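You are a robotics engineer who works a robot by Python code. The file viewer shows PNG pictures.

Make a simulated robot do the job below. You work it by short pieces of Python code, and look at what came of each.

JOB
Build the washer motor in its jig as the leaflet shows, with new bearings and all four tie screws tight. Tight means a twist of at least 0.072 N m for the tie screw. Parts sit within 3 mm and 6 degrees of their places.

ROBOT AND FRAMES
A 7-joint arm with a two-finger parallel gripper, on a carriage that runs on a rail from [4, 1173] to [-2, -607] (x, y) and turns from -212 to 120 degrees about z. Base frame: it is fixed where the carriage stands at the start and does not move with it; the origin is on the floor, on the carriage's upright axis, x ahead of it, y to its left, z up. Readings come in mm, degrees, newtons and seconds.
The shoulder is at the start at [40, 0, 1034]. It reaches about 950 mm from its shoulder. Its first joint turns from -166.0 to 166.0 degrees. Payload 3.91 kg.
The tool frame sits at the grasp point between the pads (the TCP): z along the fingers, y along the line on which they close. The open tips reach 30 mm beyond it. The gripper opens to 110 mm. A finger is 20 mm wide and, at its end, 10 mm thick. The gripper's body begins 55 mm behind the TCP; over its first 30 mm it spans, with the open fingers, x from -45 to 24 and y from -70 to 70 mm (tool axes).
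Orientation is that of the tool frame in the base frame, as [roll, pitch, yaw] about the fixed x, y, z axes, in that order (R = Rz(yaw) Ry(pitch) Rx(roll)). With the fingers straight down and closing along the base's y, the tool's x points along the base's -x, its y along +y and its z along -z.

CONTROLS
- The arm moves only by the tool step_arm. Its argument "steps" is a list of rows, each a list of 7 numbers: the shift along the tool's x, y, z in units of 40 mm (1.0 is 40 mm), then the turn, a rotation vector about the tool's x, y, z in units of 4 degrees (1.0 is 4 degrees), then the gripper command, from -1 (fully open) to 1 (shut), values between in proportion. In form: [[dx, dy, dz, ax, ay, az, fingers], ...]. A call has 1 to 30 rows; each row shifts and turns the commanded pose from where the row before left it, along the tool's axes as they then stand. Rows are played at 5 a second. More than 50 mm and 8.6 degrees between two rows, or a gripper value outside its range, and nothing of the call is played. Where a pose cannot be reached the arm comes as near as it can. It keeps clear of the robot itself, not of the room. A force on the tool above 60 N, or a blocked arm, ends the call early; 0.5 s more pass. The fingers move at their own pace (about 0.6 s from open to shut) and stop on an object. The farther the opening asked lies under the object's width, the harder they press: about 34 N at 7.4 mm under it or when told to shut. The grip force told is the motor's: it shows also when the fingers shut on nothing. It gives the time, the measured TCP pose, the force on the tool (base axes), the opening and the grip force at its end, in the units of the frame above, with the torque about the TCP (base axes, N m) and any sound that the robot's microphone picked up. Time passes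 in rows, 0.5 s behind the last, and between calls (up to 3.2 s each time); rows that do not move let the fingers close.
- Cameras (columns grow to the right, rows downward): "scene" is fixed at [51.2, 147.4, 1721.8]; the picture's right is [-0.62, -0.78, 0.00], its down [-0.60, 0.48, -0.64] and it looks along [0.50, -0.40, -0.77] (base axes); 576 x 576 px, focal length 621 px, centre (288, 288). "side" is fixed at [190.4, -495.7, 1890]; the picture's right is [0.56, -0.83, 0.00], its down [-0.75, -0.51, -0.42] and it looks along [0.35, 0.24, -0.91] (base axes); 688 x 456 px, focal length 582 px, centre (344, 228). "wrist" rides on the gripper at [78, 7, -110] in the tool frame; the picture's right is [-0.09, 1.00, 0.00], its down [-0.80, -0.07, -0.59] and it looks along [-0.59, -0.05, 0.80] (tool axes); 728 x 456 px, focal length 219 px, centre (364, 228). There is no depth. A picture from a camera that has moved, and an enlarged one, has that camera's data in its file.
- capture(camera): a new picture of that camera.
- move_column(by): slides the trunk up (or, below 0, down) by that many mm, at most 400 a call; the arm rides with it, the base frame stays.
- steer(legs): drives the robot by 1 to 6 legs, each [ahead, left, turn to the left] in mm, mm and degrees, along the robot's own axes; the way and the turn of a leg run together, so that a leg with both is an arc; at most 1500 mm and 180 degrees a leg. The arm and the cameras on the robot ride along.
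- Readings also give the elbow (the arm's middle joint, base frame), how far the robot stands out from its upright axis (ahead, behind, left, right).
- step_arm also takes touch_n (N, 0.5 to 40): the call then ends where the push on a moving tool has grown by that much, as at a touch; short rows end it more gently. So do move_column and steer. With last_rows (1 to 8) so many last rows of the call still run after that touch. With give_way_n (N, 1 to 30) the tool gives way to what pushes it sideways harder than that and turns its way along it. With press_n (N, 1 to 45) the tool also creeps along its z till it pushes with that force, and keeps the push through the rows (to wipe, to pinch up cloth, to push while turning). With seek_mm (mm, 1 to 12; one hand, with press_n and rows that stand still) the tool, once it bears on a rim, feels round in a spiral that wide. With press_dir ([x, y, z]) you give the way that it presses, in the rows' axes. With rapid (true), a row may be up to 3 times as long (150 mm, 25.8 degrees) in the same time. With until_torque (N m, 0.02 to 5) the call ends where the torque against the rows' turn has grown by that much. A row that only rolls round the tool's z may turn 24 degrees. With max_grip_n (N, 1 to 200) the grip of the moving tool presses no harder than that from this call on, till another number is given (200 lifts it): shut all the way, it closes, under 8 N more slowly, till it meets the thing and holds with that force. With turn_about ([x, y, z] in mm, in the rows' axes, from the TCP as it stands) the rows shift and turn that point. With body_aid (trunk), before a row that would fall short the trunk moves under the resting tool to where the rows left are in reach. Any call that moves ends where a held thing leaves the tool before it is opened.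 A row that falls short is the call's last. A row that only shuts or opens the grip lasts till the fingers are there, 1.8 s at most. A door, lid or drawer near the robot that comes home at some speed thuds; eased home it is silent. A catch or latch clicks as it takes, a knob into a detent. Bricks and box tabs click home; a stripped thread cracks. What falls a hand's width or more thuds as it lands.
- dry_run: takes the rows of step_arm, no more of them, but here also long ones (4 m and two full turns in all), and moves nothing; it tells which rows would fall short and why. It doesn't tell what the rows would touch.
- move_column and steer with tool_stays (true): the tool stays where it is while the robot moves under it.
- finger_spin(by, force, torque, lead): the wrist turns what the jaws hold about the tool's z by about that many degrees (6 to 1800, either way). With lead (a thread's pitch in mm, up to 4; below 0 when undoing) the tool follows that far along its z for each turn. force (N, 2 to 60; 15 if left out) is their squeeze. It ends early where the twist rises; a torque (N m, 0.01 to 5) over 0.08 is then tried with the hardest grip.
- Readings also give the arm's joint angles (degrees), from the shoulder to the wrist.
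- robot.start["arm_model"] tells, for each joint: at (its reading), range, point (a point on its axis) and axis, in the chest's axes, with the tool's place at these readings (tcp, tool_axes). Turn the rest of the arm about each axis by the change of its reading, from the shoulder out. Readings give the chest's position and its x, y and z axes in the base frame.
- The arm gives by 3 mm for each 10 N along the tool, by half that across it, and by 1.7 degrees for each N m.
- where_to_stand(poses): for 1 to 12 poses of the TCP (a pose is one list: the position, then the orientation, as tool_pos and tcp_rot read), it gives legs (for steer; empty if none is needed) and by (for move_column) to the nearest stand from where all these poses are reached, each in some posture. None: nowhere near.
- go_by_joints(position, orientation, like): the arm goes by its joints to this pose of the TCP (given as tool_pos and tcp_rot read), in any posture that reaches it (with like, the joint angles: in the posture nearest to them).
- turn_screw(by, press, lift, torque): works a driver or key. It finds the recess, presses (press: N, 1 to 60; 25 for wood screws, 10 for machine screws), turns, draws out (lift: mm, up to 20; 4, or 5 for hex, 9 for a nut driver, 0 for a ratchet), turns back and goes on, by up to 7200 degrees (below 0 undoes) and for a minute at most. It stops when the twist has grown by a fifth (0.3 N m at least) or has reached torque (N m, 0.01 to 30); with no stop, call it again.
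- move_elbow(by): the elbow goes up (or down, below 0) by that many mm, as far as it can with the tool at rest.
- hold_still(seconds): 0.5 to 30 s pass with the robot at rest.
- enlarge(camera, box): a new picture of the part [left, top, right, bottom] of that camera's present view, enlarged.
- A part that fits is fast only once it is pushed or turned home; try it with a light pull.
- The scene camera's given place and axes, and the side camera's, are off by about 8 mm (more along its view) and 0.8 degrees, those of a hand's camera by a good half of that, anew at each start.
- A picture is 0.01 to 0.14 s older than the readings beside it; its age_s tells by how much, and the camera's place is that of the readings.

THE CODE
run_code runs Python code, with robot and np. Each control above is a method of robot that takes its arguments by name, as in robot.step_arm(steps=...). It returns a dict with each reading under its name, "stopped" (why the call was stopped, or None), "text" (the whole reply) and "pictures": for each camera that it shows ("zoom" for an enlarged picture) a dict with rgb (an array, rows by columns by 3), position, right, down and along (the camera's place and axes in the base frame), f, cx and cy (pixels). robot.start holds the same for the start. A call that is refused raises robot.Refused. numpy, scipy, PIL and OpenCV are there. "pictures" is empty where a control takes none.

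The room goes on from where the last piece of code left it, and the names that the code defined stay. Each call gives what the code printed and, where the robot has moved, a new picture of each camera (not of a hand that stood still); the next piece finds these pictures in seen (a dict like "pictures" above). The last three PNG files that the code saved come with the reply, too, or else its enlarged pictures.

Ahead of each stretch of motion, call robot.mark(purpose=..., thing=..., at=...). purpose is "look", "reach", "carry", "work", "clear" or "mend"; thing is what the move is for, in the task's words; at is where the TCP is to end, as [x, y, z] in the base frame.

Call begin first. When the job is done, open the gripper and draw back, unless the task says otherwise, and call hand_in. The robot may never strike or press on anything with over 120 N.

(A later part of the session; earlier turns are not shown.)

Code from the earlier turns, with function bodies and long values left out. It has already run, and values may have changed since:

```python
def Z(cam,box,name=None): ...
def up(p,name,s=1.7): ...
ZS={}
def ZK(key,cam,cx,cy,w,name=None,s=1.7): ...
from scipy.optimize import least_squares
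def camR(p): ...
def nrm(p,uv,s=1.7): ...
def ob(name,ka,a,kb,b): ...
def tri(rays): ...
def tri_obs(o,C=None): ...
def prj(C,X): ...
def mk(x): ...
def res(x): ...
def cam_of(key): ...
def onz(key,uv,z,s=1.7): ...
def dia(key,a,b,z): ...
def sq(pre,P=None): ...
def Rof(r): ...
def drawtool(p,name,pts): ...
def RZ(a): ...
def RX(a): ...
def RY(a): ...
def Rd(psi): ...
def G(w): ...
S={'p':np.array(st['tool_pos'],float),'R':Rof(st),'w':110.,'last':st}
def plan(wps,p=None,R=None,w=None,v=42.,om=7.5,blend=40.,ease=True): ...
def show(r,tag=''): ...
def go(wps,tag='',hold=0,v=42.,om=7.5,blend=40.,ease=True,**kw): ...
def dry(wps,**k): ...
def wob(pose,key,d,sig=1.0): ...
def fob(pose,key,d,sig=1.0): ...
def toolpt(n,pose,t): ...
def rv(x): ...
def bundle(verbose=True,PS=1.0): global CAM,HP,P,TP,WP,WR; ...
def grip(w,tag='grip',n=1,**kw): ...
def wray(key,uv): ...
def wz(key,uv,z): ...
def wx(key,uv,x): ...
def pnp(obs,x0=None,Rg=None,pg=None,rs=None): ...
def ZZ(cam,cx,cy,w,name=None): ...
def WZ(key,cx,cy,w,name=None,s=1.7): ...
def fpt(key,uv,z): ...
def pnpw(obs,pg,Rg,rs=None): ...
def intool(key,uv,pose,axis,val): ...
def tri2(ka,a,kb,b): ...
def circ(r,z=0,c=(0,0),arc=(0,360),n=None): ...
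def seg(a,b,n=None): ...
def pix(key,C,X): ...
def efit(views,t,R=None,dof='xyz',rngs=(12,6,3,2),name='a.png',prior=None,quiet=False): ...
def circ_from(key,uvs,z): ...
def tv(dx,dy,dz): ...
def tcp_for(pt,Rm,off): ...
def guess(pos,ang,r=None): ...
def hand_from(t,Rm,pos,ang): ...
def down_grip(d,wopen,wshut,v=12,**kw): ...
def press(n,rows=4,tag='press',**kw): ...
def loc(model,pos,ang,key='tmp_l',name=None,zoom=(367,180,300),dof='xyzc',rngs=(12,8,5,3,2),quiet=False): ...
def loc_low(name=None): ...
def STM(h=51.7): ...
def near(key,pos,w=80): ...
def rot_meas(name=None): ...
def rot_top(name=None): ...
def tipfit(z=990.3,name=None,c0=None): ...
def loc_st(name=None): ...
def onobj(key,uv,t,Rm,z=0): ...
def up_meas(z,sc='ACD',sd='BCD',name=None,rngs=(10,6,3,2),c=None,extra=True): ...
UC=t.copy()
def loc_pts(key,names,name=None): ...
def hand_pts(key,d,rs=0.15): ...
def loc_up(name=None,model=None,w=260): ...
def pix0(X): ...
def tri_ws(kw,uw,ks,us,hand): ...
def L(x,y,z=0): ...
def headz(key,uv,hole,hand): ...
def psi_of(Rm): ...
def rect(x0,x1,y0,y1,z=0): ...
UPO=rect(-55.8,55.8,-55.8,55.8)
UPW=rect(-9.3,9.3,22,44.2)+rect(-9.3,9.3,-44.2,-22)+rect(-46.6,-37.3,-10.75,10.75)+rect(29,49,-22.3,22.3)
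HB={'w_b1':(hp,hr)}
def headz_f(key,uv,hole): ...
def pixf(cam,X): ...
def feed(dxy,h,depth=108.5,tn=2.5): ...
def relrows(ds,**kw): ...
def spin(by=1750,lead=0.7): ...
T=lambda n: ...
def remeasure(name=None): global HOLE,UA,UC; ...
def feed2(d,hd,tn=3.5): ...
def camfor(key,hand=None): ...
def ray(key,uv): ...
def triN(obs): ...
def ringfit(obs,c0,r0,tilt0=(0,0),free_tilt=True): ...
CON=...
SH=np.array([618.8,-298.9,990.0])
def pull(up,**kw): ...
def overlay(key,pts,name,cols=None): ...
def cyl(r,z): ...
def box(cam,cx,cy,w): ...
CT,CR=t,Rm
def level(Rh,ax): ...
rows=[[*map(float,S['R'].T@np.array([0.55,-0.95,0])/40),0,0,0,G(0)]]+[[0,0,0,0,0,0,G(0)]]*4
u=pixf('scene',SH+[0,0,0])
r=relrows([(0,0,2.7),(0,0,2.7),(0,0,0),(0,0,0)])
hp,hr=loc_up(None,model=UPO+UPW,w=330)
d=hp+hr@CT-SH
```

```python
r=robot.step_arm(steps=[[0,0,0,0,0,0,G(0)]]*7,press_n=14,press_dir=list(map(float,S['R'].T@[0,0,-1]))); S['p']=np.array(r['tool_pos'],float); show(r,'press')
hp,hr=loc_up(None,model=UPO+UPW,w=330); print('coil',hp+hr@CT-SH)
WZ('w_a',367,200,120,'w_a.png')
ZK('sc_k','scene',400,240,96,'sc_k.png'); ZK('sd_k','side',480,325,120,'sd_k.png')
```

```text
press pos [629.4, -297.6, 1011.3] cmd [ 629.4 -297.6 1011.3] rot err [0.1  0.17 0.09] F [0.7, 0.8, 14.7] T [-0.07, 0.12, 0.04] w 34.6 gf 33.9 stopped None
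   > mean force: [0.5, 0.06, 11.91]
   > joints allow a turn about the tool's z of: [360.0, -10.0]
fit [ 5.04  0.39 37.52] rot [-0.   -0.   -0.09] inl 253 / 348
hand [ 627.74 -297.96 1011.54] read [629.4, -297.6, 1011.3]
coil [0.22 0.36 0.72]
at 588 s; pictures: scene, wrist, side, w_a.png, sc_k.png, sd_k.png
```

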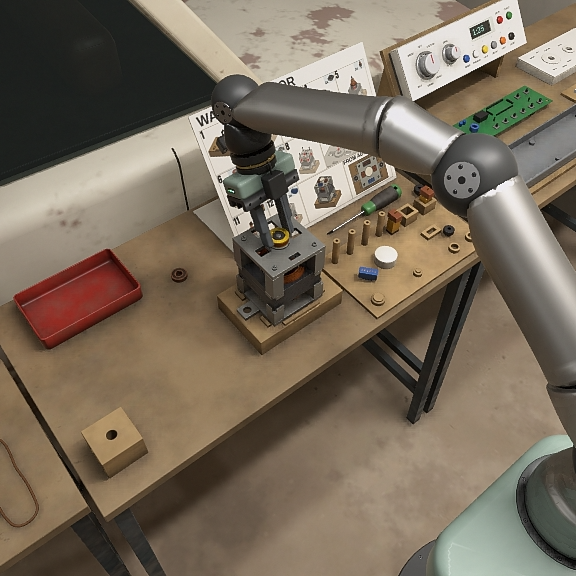

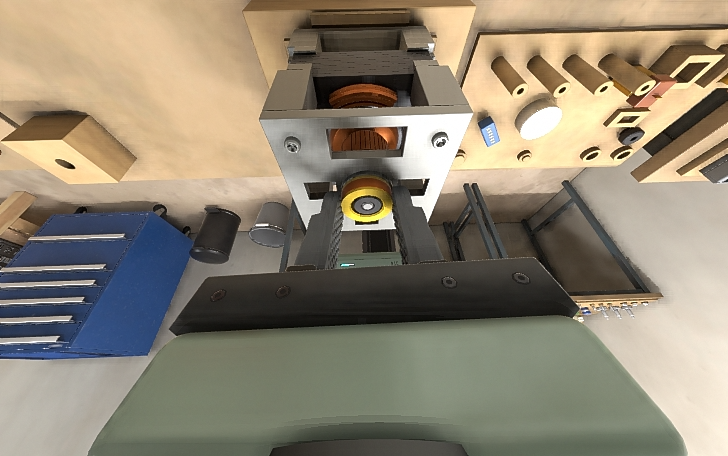

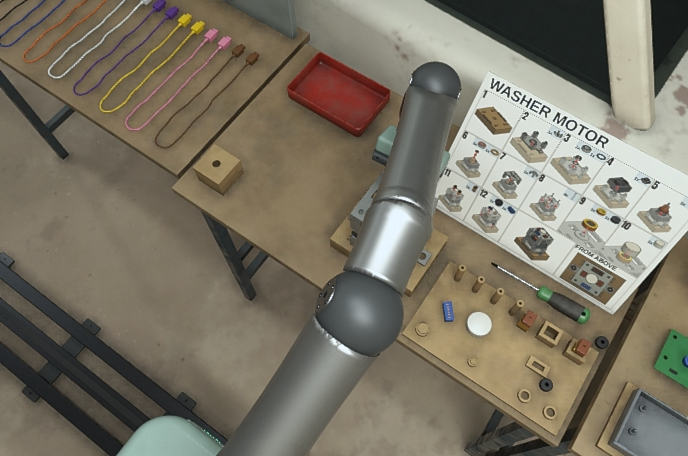

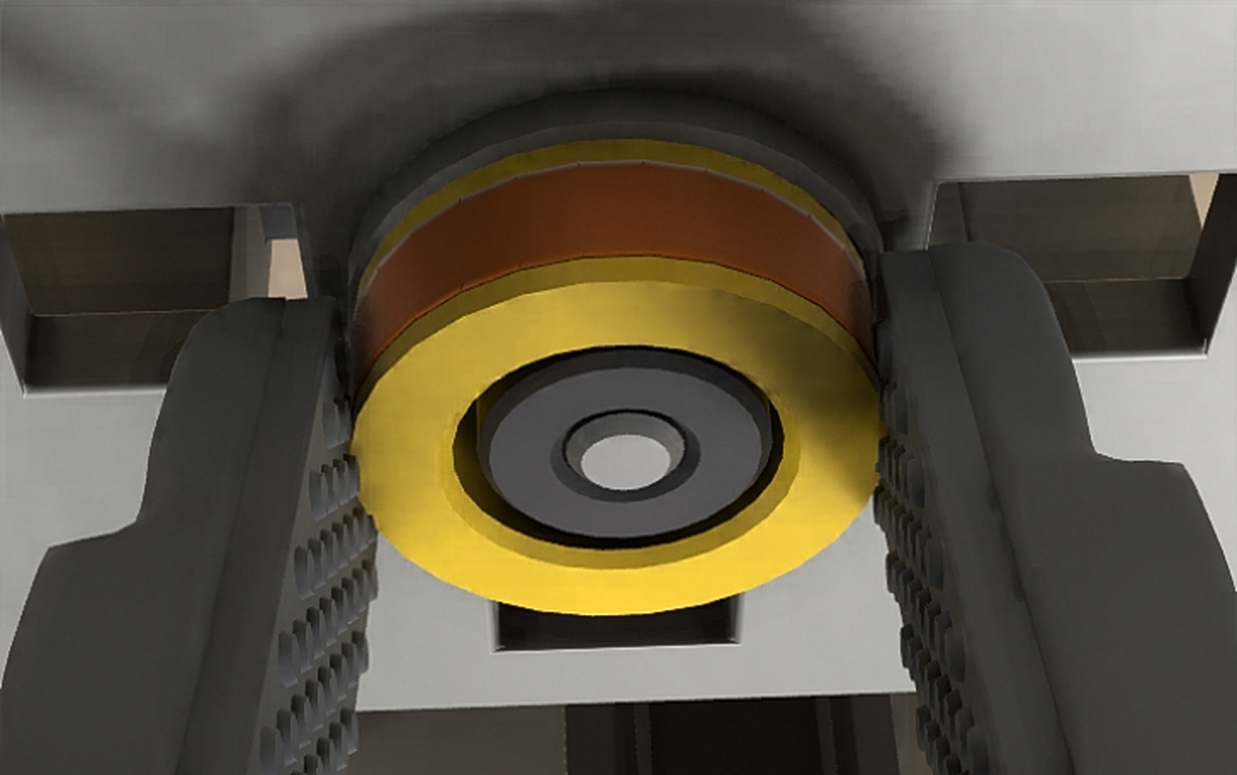

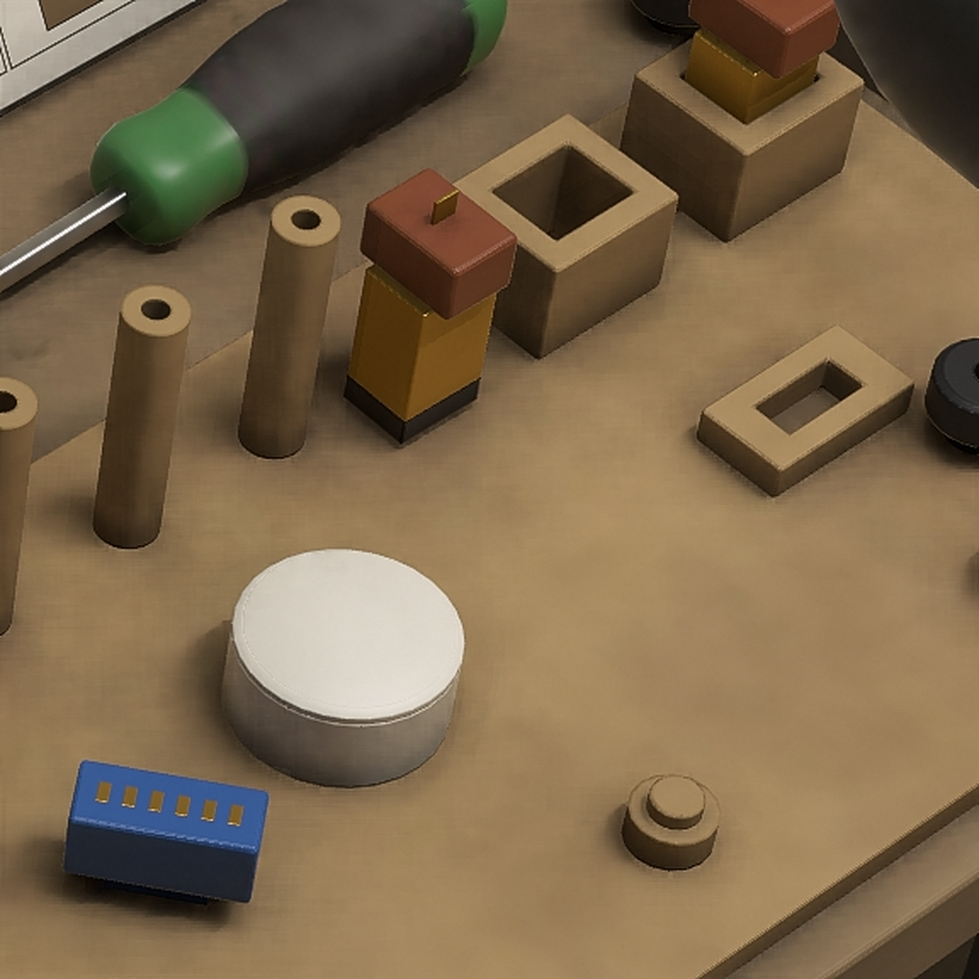

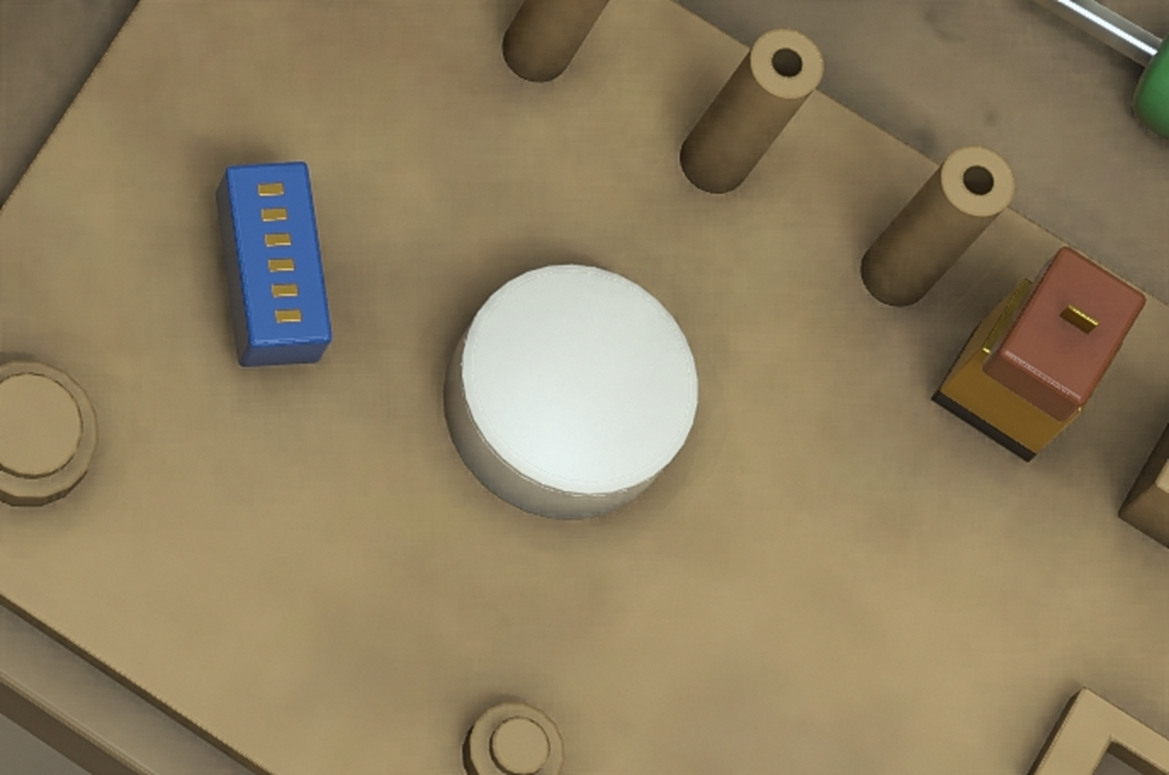

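```python
x=ringfit([('sc_k',0,[(233,630),(270,568),(340,549),(420,573),(464,640),(430,701),(355,719),(270,692)]),('sd_k',0,[(463,370),(495,295),(570,265),(655,297),(697,385),(665,462),(590,493),(500,455)])],(571.4,-528.6,829.2),(22,),free_tilt=False)
CAP=x[:3]
robot.mark(purpose='clear',thing='coil',at=[633,-298,1040])
up_=S['R'].T@np.array([0,0,3.0])/40
r=robot.step_arm(steps=[[*map(float,up_),0,0,0,G(0)]]*2+[[0,0,0,0,0,0,G(0)],[0,0,0,0,0,0,G(46)]]); S['w']=46; S['p']=np.array([627.7,-298.0,1010.8]); show(r,'open')
robot.mark(purpose='reach',thing='cap',at=[float(CAP[0]),float(CAP[1]),845.0])
wps=[(S['p']+[6,0,34],S['R'],50),(np.array([595,-440,1040.]),rv([0,6,0])@Rd(118),56),(np.array([CAP[0],CAP[1],960.]),Rd(90),56),(np.array([CAP[0],CAP[1],868.]),Rd(90),56)]
dry(wps)
go(wps,'to cap',hold=1)
WZ('w_a',367,190,120,'w_a.png'); WZ('w_b',350,130,380,'w_b.png')
ZK('sc_h1','scene',280,255,96,'sc_h1.png'); ZK('sd_h1','side',392,208,130)
```

```text
ring [ 571.48 -528.63  828.68   -0.     -0.     22.23] rms 0.19221390267102004
open pos [629.5, -296.6, 1009.9] cmd [ 627.7 -298.  1010.8] rot err [0.1  0.17 0.09] F [-0.5, 0.4, 0.0] T [0.01, 0.0, 0.01] w 46.4 gf 0.0 stopped None
   > mean force: [-0.03, 0.01, 0.7]
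   > joints allow a turn about the tool's z of: [360.0, -10.0]
17 every row is in reach
to cap pos [575.7, -528.6, 867.3] cmd [ 571.48 -528.63  868.  ] rot err [ 0.  -0.   0.2] F [0.0, -0.8, -0.4] T [-0.03, 0.03, -0.01] w 55.3 gf 0.1 stopped None
   > joints allow a turn about the tool's z of: [320.0, -110.0]
at 593 s; pictures: scene, wrist, side, w_a.png, w_b.png, sc_h1.png
```

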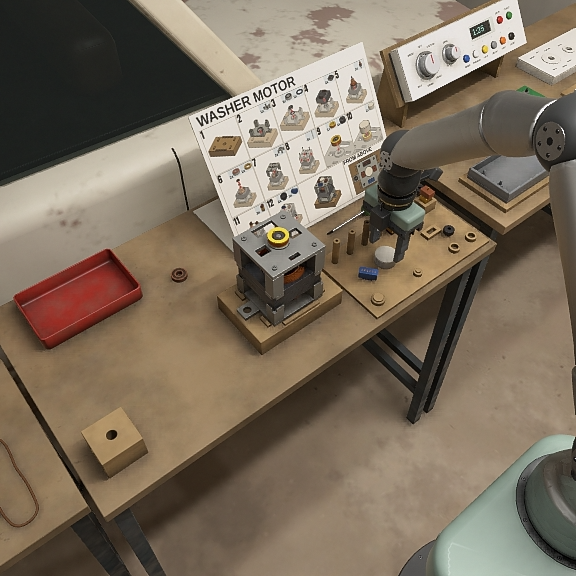

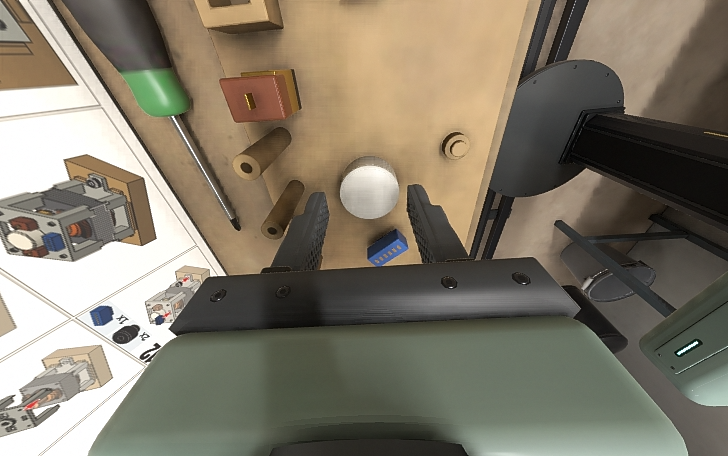

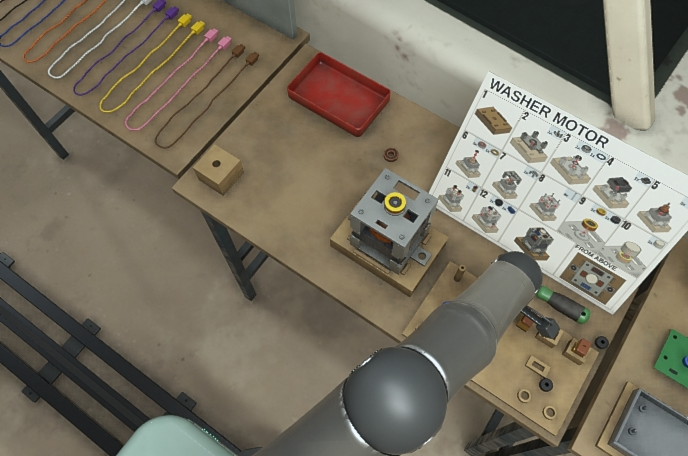

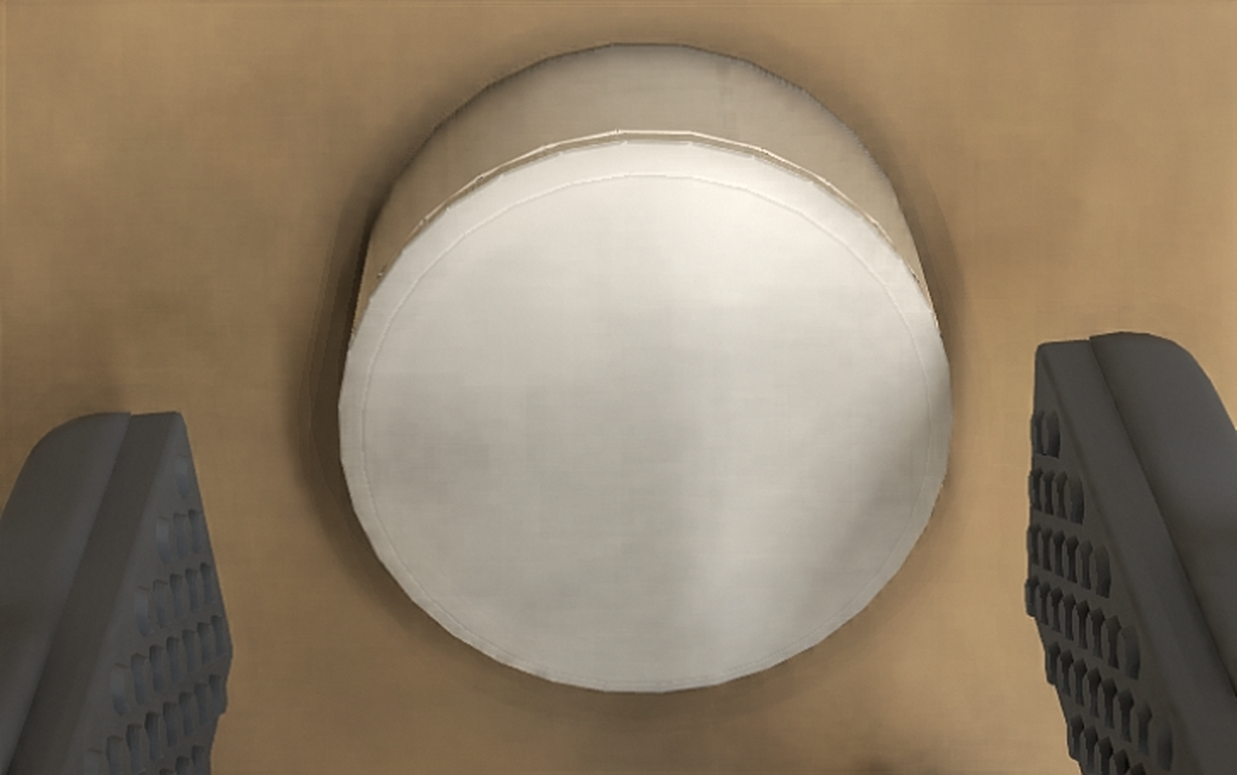

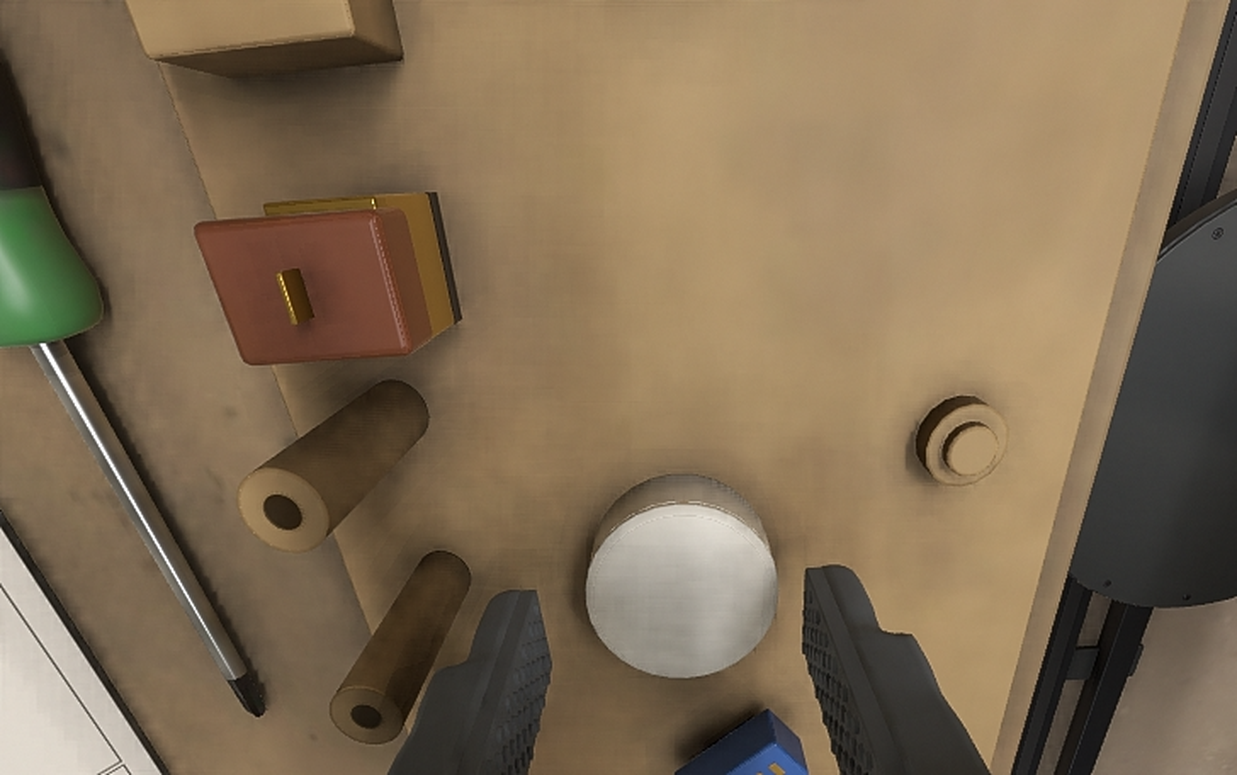

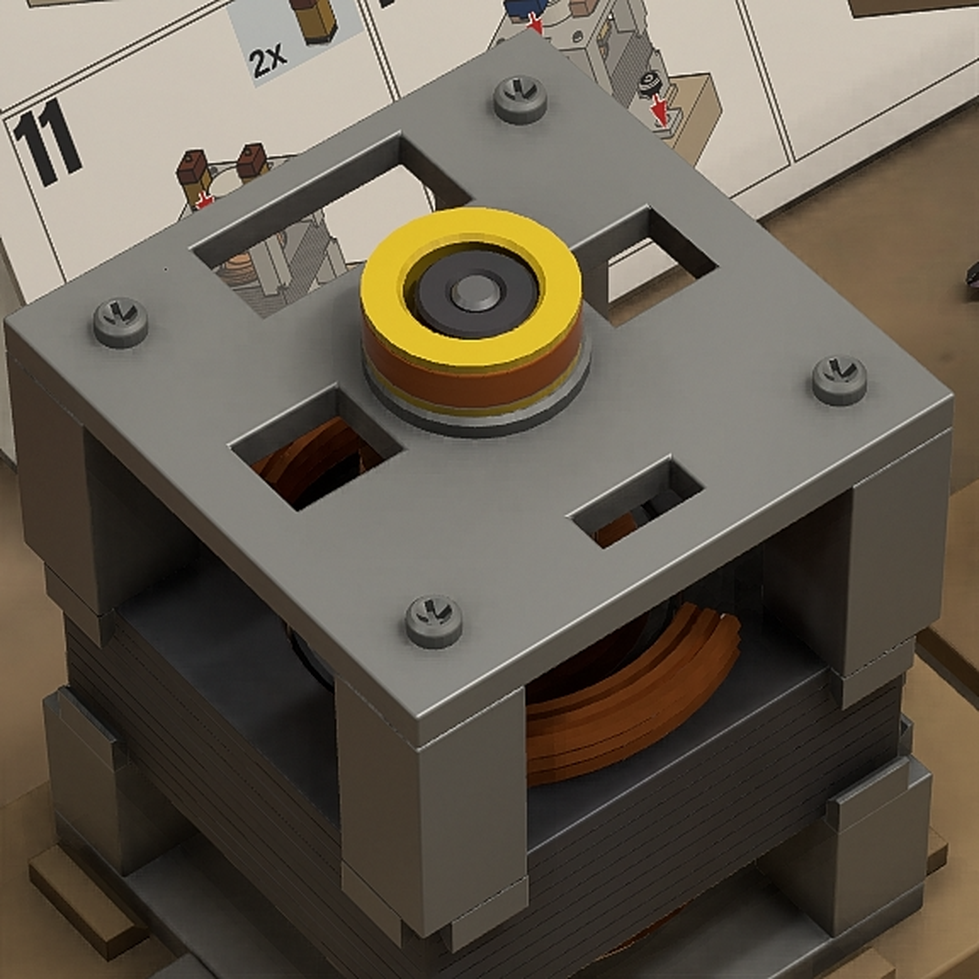

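```python
hp,hr=hand_pts('w_b',[(T('scr4'),(283,511)),(T('scr3'),(366,716)),('peg2',(972,451)),(CON[2][0],(768,711))],rs=0.15)
print(hp)
ZS['W_br5']=ZS['w_b']; HB['W_br5']=(hp,hr)
z=hp[2]-829.0
c,rad=circ_from('w_a',[(364,425),(930,410),(645,174),(648,685),(450,248),(850,250)],z); print(c,rad, hr.T@(CAP-hp))
c2,rad2=circ_from('w_a',[(338,420),(951,410),(650,692),(410,598),(880,595)],z+1.2); print(c2,rad2)
c3,rad3=circ_from('w_a',[(640,43),(500,85),(790,85),(400,180),(885,178)],hp[2]-807.8); print(c3,rad3)
dz=hp[2]-(807.8+30+7.5)
assert 18<dz<27
down_grip((c2[0],c2[1],dz),56,0)
WZ('w_a',367,200,120,'w_a.png')
```

```text
res [ 0.37 -2.06  2.88 -5.57 -6.02 -6.91  2.72 19.59  6.24  0.79 -0.89]
[ 573.27 -527.85  870.3 ]
[-1.73  2.24 41.3 ] 21.08379787424752 [ 1.3   1.82 41.61]
[-1.61  2.19 42.5 ] 22.874321141275324
[-1.13  2.33 62.5 ] 22.442616085375338
grip pos [572.6, -526.1, 844.6] cmd [ 569.3  -527.02  843.  ] rot err [ 0.  -0.   0.2] F [-0.2, 0.2, 0.1] T [0.02, 0.01, 0.01] w 43.2 gf 33.7 stopped None
   > mean force: [0.05, -0.15, -0.21]
   > joints allow a turn about the tool's z of: [320.0, -110.0]
at 594 s; pictures: scene, wrist, side, w_a.png
```

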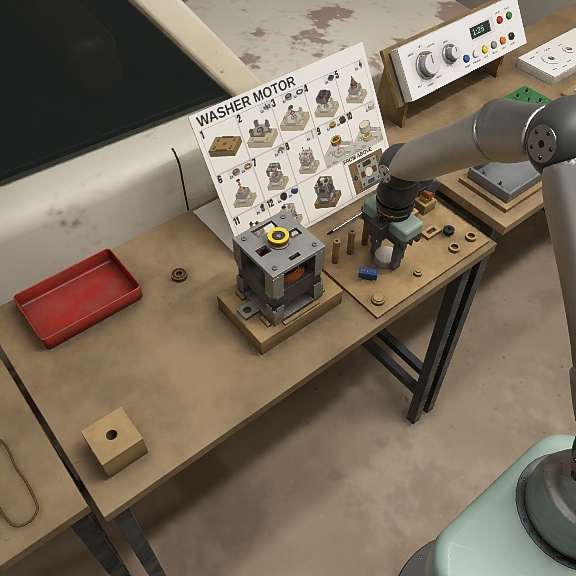

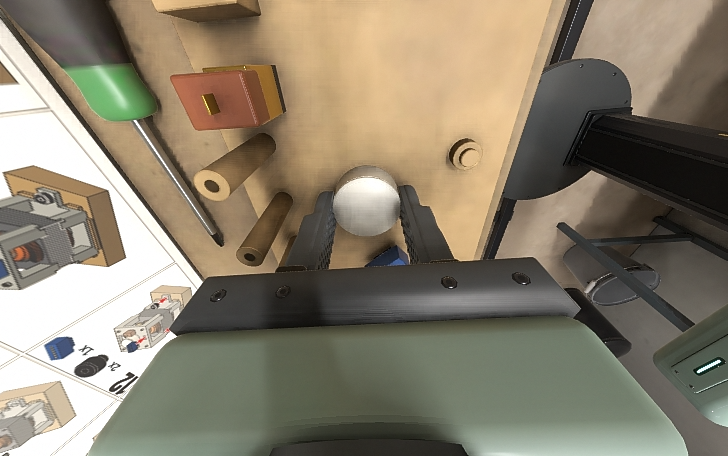

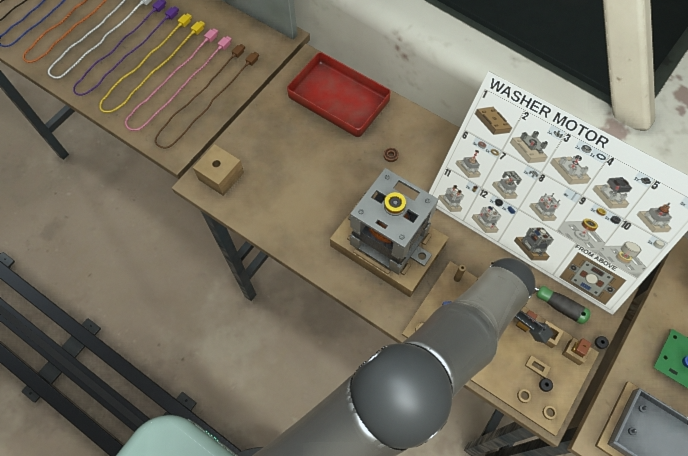

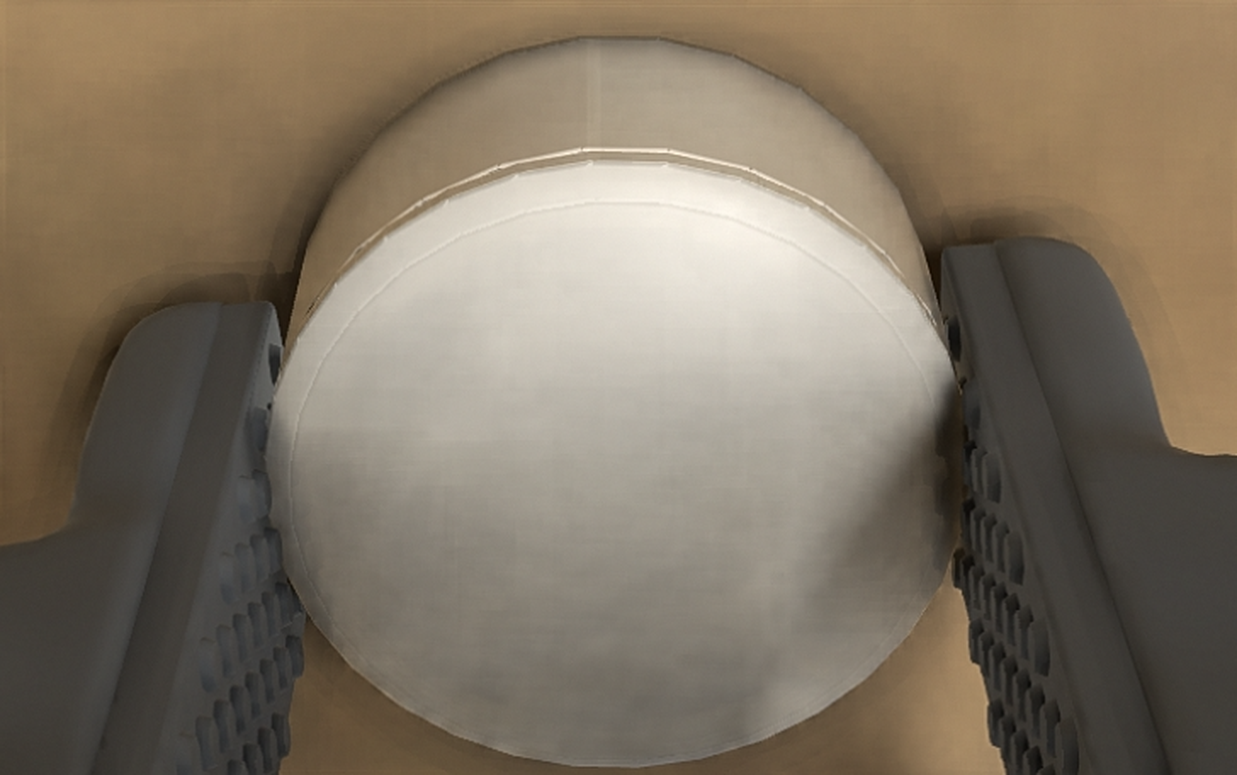

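```python
for z in (14,16,18):
    print(circ_from('w_a',[(291,470),(625,201),(400,270),(850,272),(630,757)],z),circ_from('w_a',[(630,767),(380,683),(880,665),(270,480)],z+1.2),circ_from('w_a',[(620,38),(470,72),(775,70),(340,170),(890,175)],z+21))
robot.mark(purpose='carry',thing='cap',at=[float(SH[0]),float(SH[1]),1012.0])
p=S['p'].copy()
wps=[(p+[0,0,70],None,0),(np.array([582,-470,1030.]),None,0),(np.array([SH[0]-6,SH[1]-30,1052.]),None,0),(np.array([SH[0],SH[1],1036.]),None,0)]
go(wps,'cap over',hold=1,v=38)
hp,hr=loc_up('b.png',model=UPO+UPW,w=330)
WZ('w_a',367,200,120,'w_a.png')
u=pixf('scene',SH+[0,0,8]); ZK('sc_t','scene',u[0],u[1],60,'sc_t.png')
```

```text
(array([ 1.84,  0.15, 14.  ]), np.float64(20.82693421648764)) (array([ 1.77,  0.26, 15.2 ]), np.float64(22.421341687222938)) (array([ 1.17, -0.02, 35.  ]), np.float64(23.189017149772504))
(array([ 0.59,  0.08, 16.  ]), np.float64(21.166865098614792)) (array([ 0.53,  0.2 , 17.2 ]), np.float64(22.783746961708847)) (array([ 0.1 , -0.08, 37.  ]), np.float64(23.512127319216535))
(array([-0.65,  0.01, 18.  ]), np.float64(21.506795980741952)) (array([-0.7 ,  0.13, 19.2 ]), np.float64(23.146152236194748)) (array([-0.97, -0.14, 39.  ]), np.float64(23.835237488660525))
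cap over pos [620.4, -297.1, 1034.9] cmd [ 618.8 -298.9 1036. ] rot err [ 0.  -0.   0.2] F [0.1, 0.4, 0.4] T [-0.02, 0.01, 0.03] w 43.2 gf 33.6 stopped None
   > joints allow a turn about the tool's z of: [290.0, -120.0]
fit [ 1.87  0.11 60.31] rot [-0.   -0.    0.07] inl 215 / 348
hand [ 618.83 -297.13 1035.07] read [620.4, -297.1, 1034.9]
at 597 s; pictures: scene, wrist, side, b.png, w_a.png, sc_t.png
```

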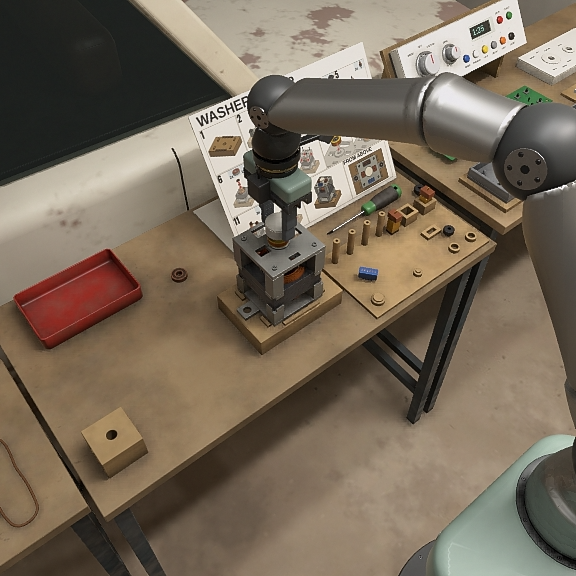

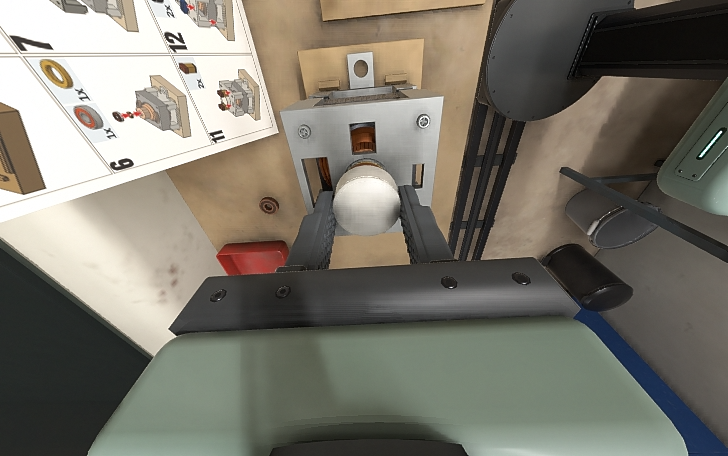

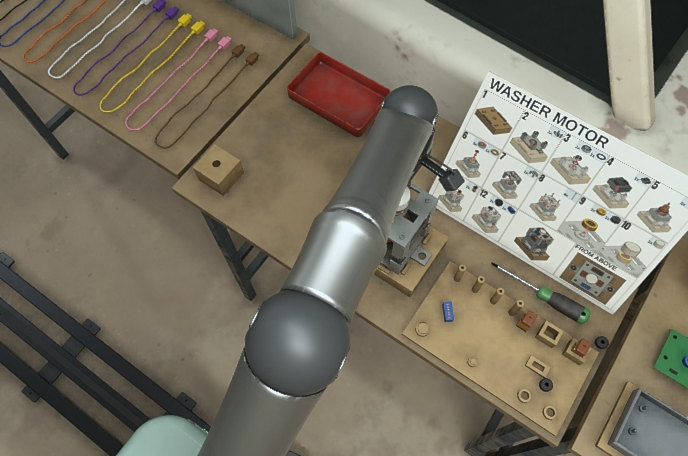

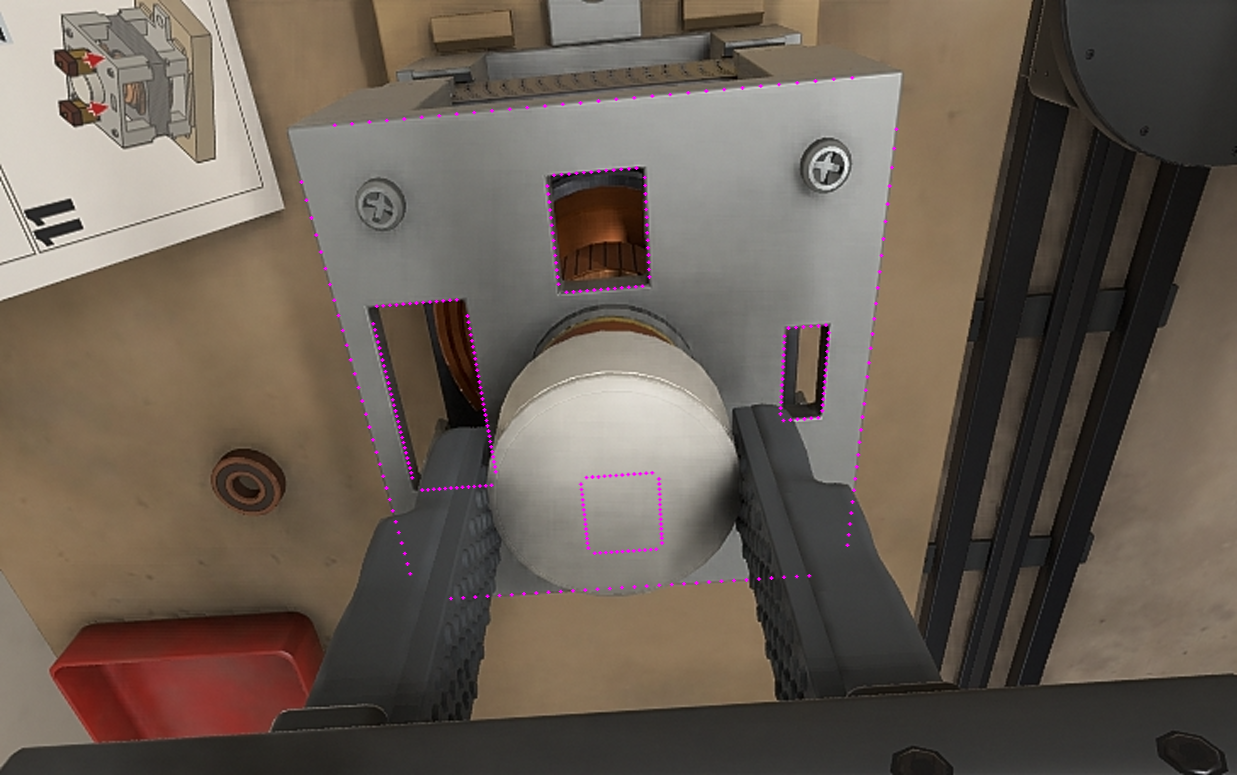

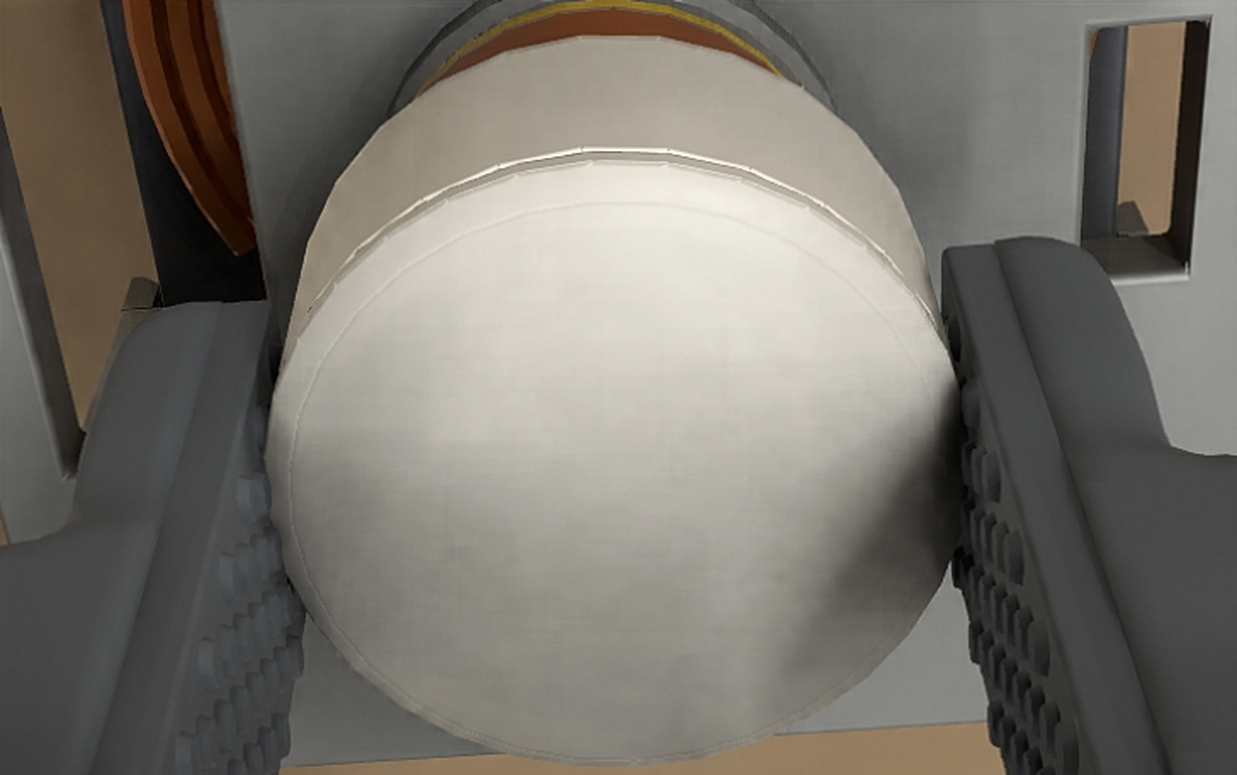

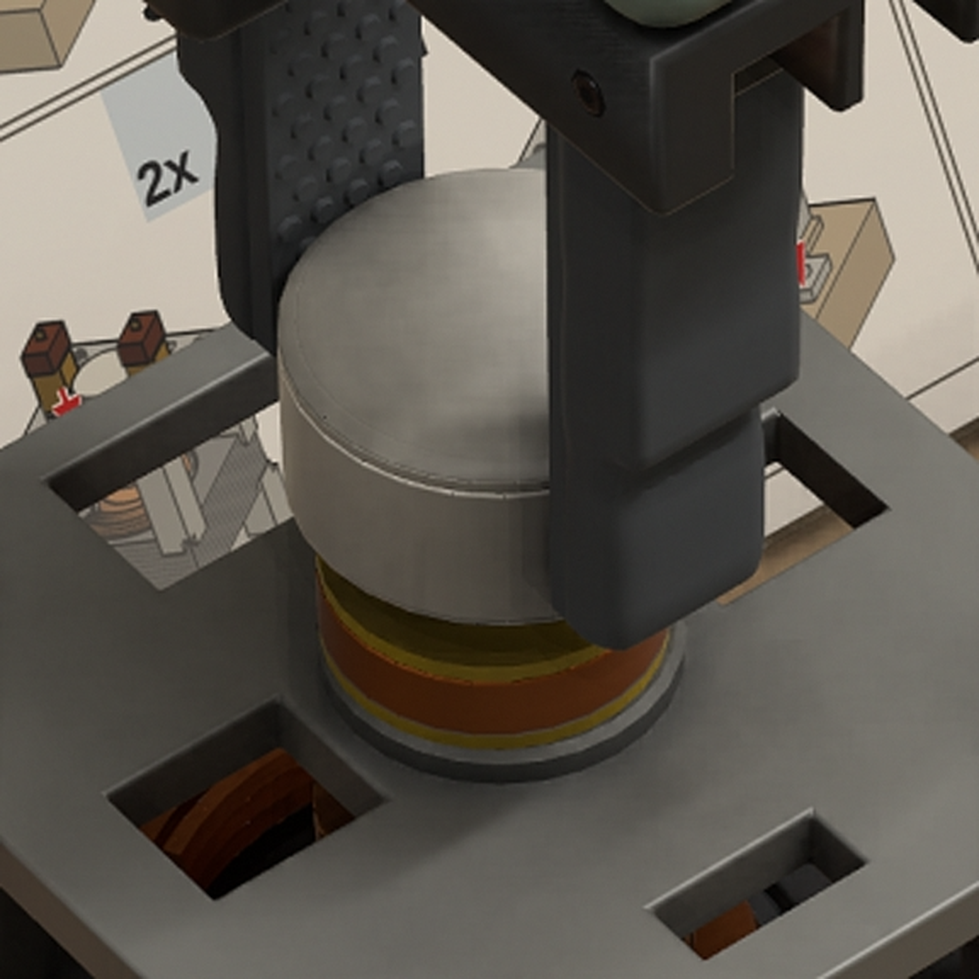

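```python
ZS['W_t']=ZS['w_a']; HB['W_t']=(hp,hr)
obs=[('W_t',0,[(620,149),(500,165),(745,167),(385,232),(825,205),(310,312),(930,310)]),('sc_t',0,[(500,494),(420,484),(350,455),(300,410),(545,490)]),
     ('W_t',1,[(620,36),(475,70),(770,68),(380,128),(855,128),(322,208)]),('sc_t',1,[(500,624),(420,612),(345,578),(300,530),(545,623)])]
def f(x):
    e=[]
    for k,i,uvs in obs:
        for uv in uvs:
            o,d=ray(k,uv); X=o+d*(x[3+i]-o[2])/d[2]; e.append(np.linalg.norm(X[:2]-x[:2])-x[2])
    return np.array(e)
q=least_squares(f,[618.8,-298.9,22.5,1017,998]); print(q.x,q.fun.round(2))
CAPC=np.r_[q.x[:2],q.x[4]]; CAPT=hr.T@(CAPC-hp); print('bottom centre in tool',CAPT)
x=ringfit([('sc_h1',0,[(361,283),(400,226),(470,208),(545,228),(582,287),(545,347),(473,366),(395,343)]),('sc_h1',1,[(397,285),(471,233),(546,286),(471,339)])],(618.8,-298.9,990.8),(18,12),free_tilt=False)
print(circ_from('sc_h1',[(361,283),(400,226),(470,208),(545,228),(582,287),(545,347),(473,366),(395,343)],990.7))
remeasure()
```

```text
[ 618.69 -299.58   22.68 1020.27 1001.96] [ 0.14  0.29  0.17 -0.17  0.04 -0.15 -0.18 -0.09 -0.    0.12  0.15 -0.23 -0.02 -0.26  0.08  0.05 -0.   -0.03 -0.05 -0.11  0.07 -0.    0.18]
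bottom centre in tool [ 2.51  0.21 33.1 ]
ring [  43.41  141.89 1730.59    0.     -0.      0.      0.  ] rms 1.7706302046734174e-05
(array([ 619.7 , -298.62,  990.7 ]), np.float64(18.011055169224367))
fit [ 618.86 -298.9   974.75] rot [0.   0.   0.01] inl 626 / 696
[ 618.86 -298.9   974.75] 0.03747228438411743
at 597 s; pictures: none, as the robot has not moved
```

```python
r=relrows([(0.55,0.75,-6),(0,0,-3),(0,0,-2),(0,0,-2),(0,0,-3),(-0.15,0,-3),(-0.2,-0.1,-3),(0,0,-2),(0,0,-2),(0,0,-1.5),(0,0,-1.5)],touch_n=4)
hp,hr=loc_up(None,model=UPO+UPW,w=330); print('cap bottom',hp+hr@CAPT-UC)
u=pixf('scene',SH+[0,0,0]); ZK('sc_t','scene',u[0],u[1],60,'sc_t.png')
```

```text
rel pos [620.2, -297.4, 1007.7] cmd [ 620.2 -297.4 1007.7] rot err [ 0.  -0.   0.2] F [-2.1, 0.8, -1.6] T [-0.01, -0.04, 0.02] w 43.2 gf 34.6 stopped stopped in row 11: the force on the tool changed by as much as was asked; the commanded pose now lies on the row's line, as far along as the tool got
   > joints allow a turn about the tool's z of: [290.0, -120.0]
   > heard: snap
   > stopped in row 11: the force on the tool changed by as much as was asked; the commanded pose now lies on the row's line, as far along as the tool got
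fit [ 2.67  0.01 34.36] rot [0.   0.   0.03] inl 258 / 348
hand [ 618.78 -296.28 1009.11] read [620.2, -297.4, 1007.7]
cap bottom [-0.21  0.17  1.25]
at 600 s; pictures: scene, wrist, side, sc_t.png
```

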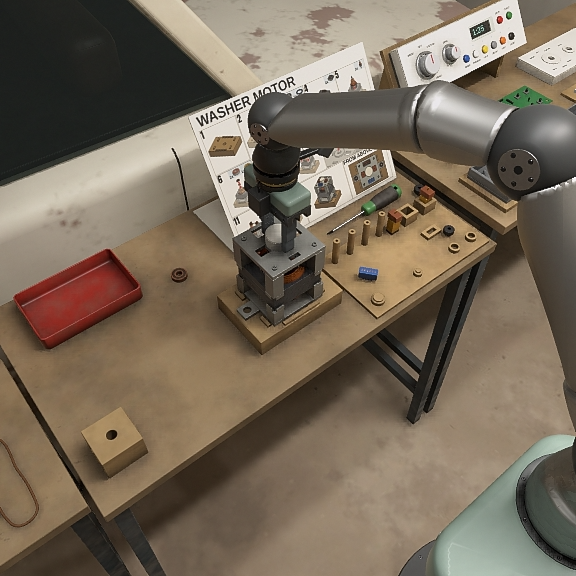

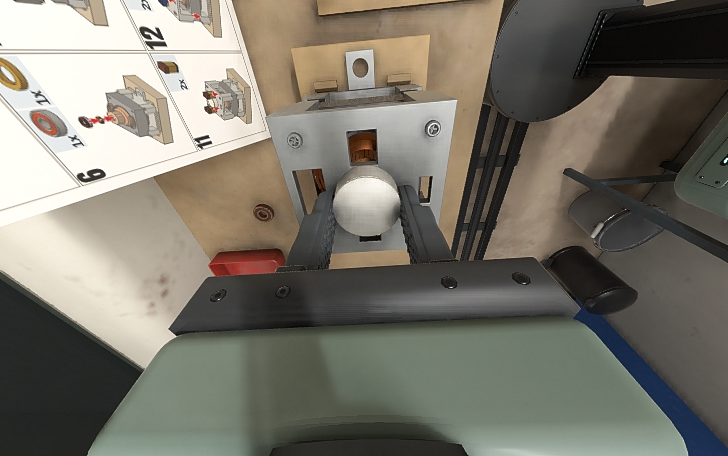

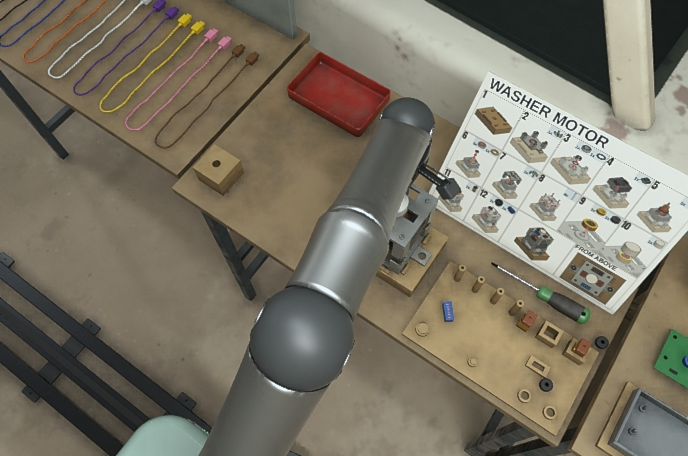

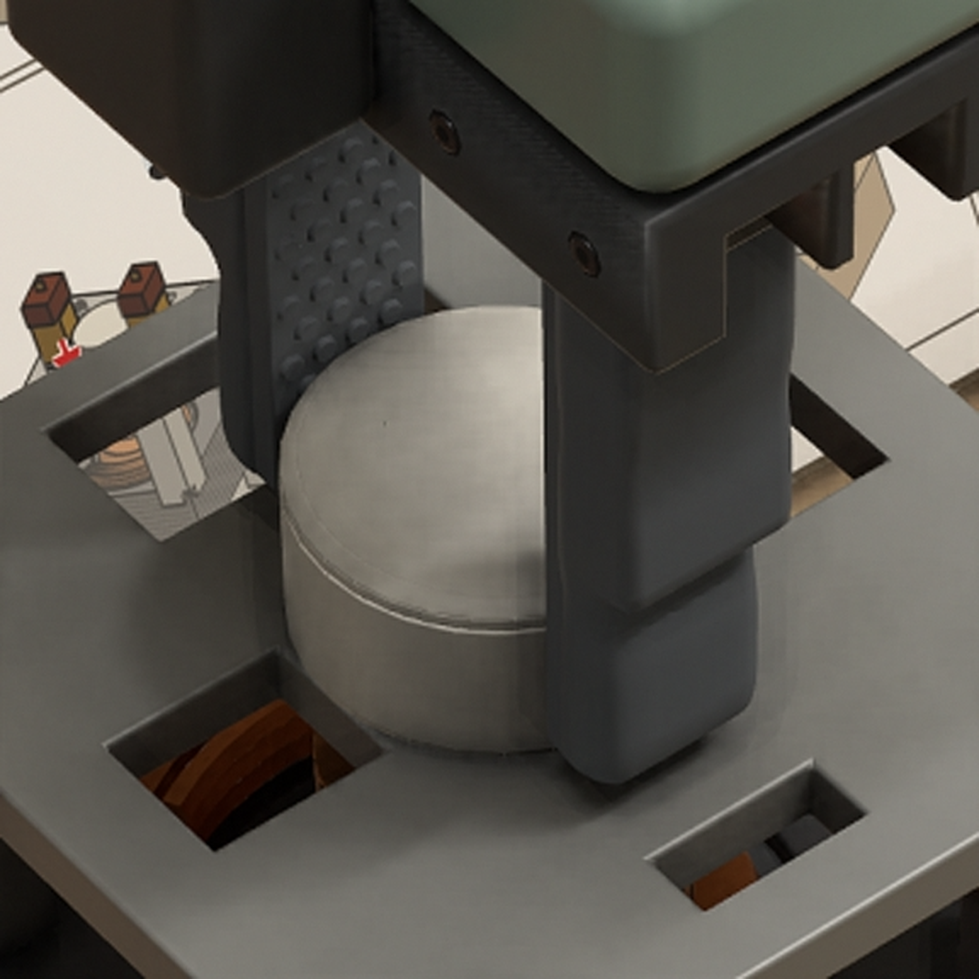

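```python
robot.mark(purpose='work',thing='cap',at=[618.8,-296.3,1008.5])
press(12,rows=5)
hp,hr=loc_up(None,model=UPO+UPW,w=330); print('cap bottom',hp+hr@CAPT-UC)
pull(7.5)
hp,hr=loc_up(None,model=UPO+UPW,w=330); print('cap bottom',hp+hr@CAPT-UC)
u=pixf('scene',SH+[0,0,0]); ZK('sc_t','scene',u[0],u[1],60,'sc_t.png')
ZK('sc_k','scene',415,212,84,'sc_k.png'); ZK('sd_k','side',560,345,120,'sd_k.png')
```

```text
press pos [620.2, -297.4, 1007.7] cmd [ 620.2 -297.4 1007.7] rot err [0.1 0.  0.2] F [-4.0, 2.0, 11.6] T [0.01, 0.11, 0.0] w 43.2 gf 33.7 stopped None
   > mean force: [-3.52, 1.07, 10.76]
   > joints allow a turn about the tool's z of: [290.0, -120.0]
fit [ 2.7   0.02 34.25] rot [0.   0.   0.05] inl 250 / 348
hand [ 618.79 -296.31 1009.01] read [620.2, -297.4, 1007.7]
cap bottom [-0.2   0.19  1.14]
pull pos [620.2, -297.4, 1007.7] cmd [ 620.2 -297.4 1007.7] rot err [0.1 0.  0.2] F [-2.7, 1.8, -2.6] T [0.05, -0.05, -0.03] w 43.2 gf 34.0 stopped None
   > mean force: [-2.81, 1.38, -2.69]
   > joints allow a turn about the tool's z of: [290.0, -120.0]
fit [ 2.69  0.02 34.36] rot [ 0.   -0.    0.03] inl 236 / 348
hand [ 618.8  -296.33 1009.12] read [620.2, -297.4, 1007.7]
cap bottom [-0.19  0.17  1.26]
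at 602 s; pictures: scene, wrist, side, sc_t.png, sc_k.png, sd_k.png
```

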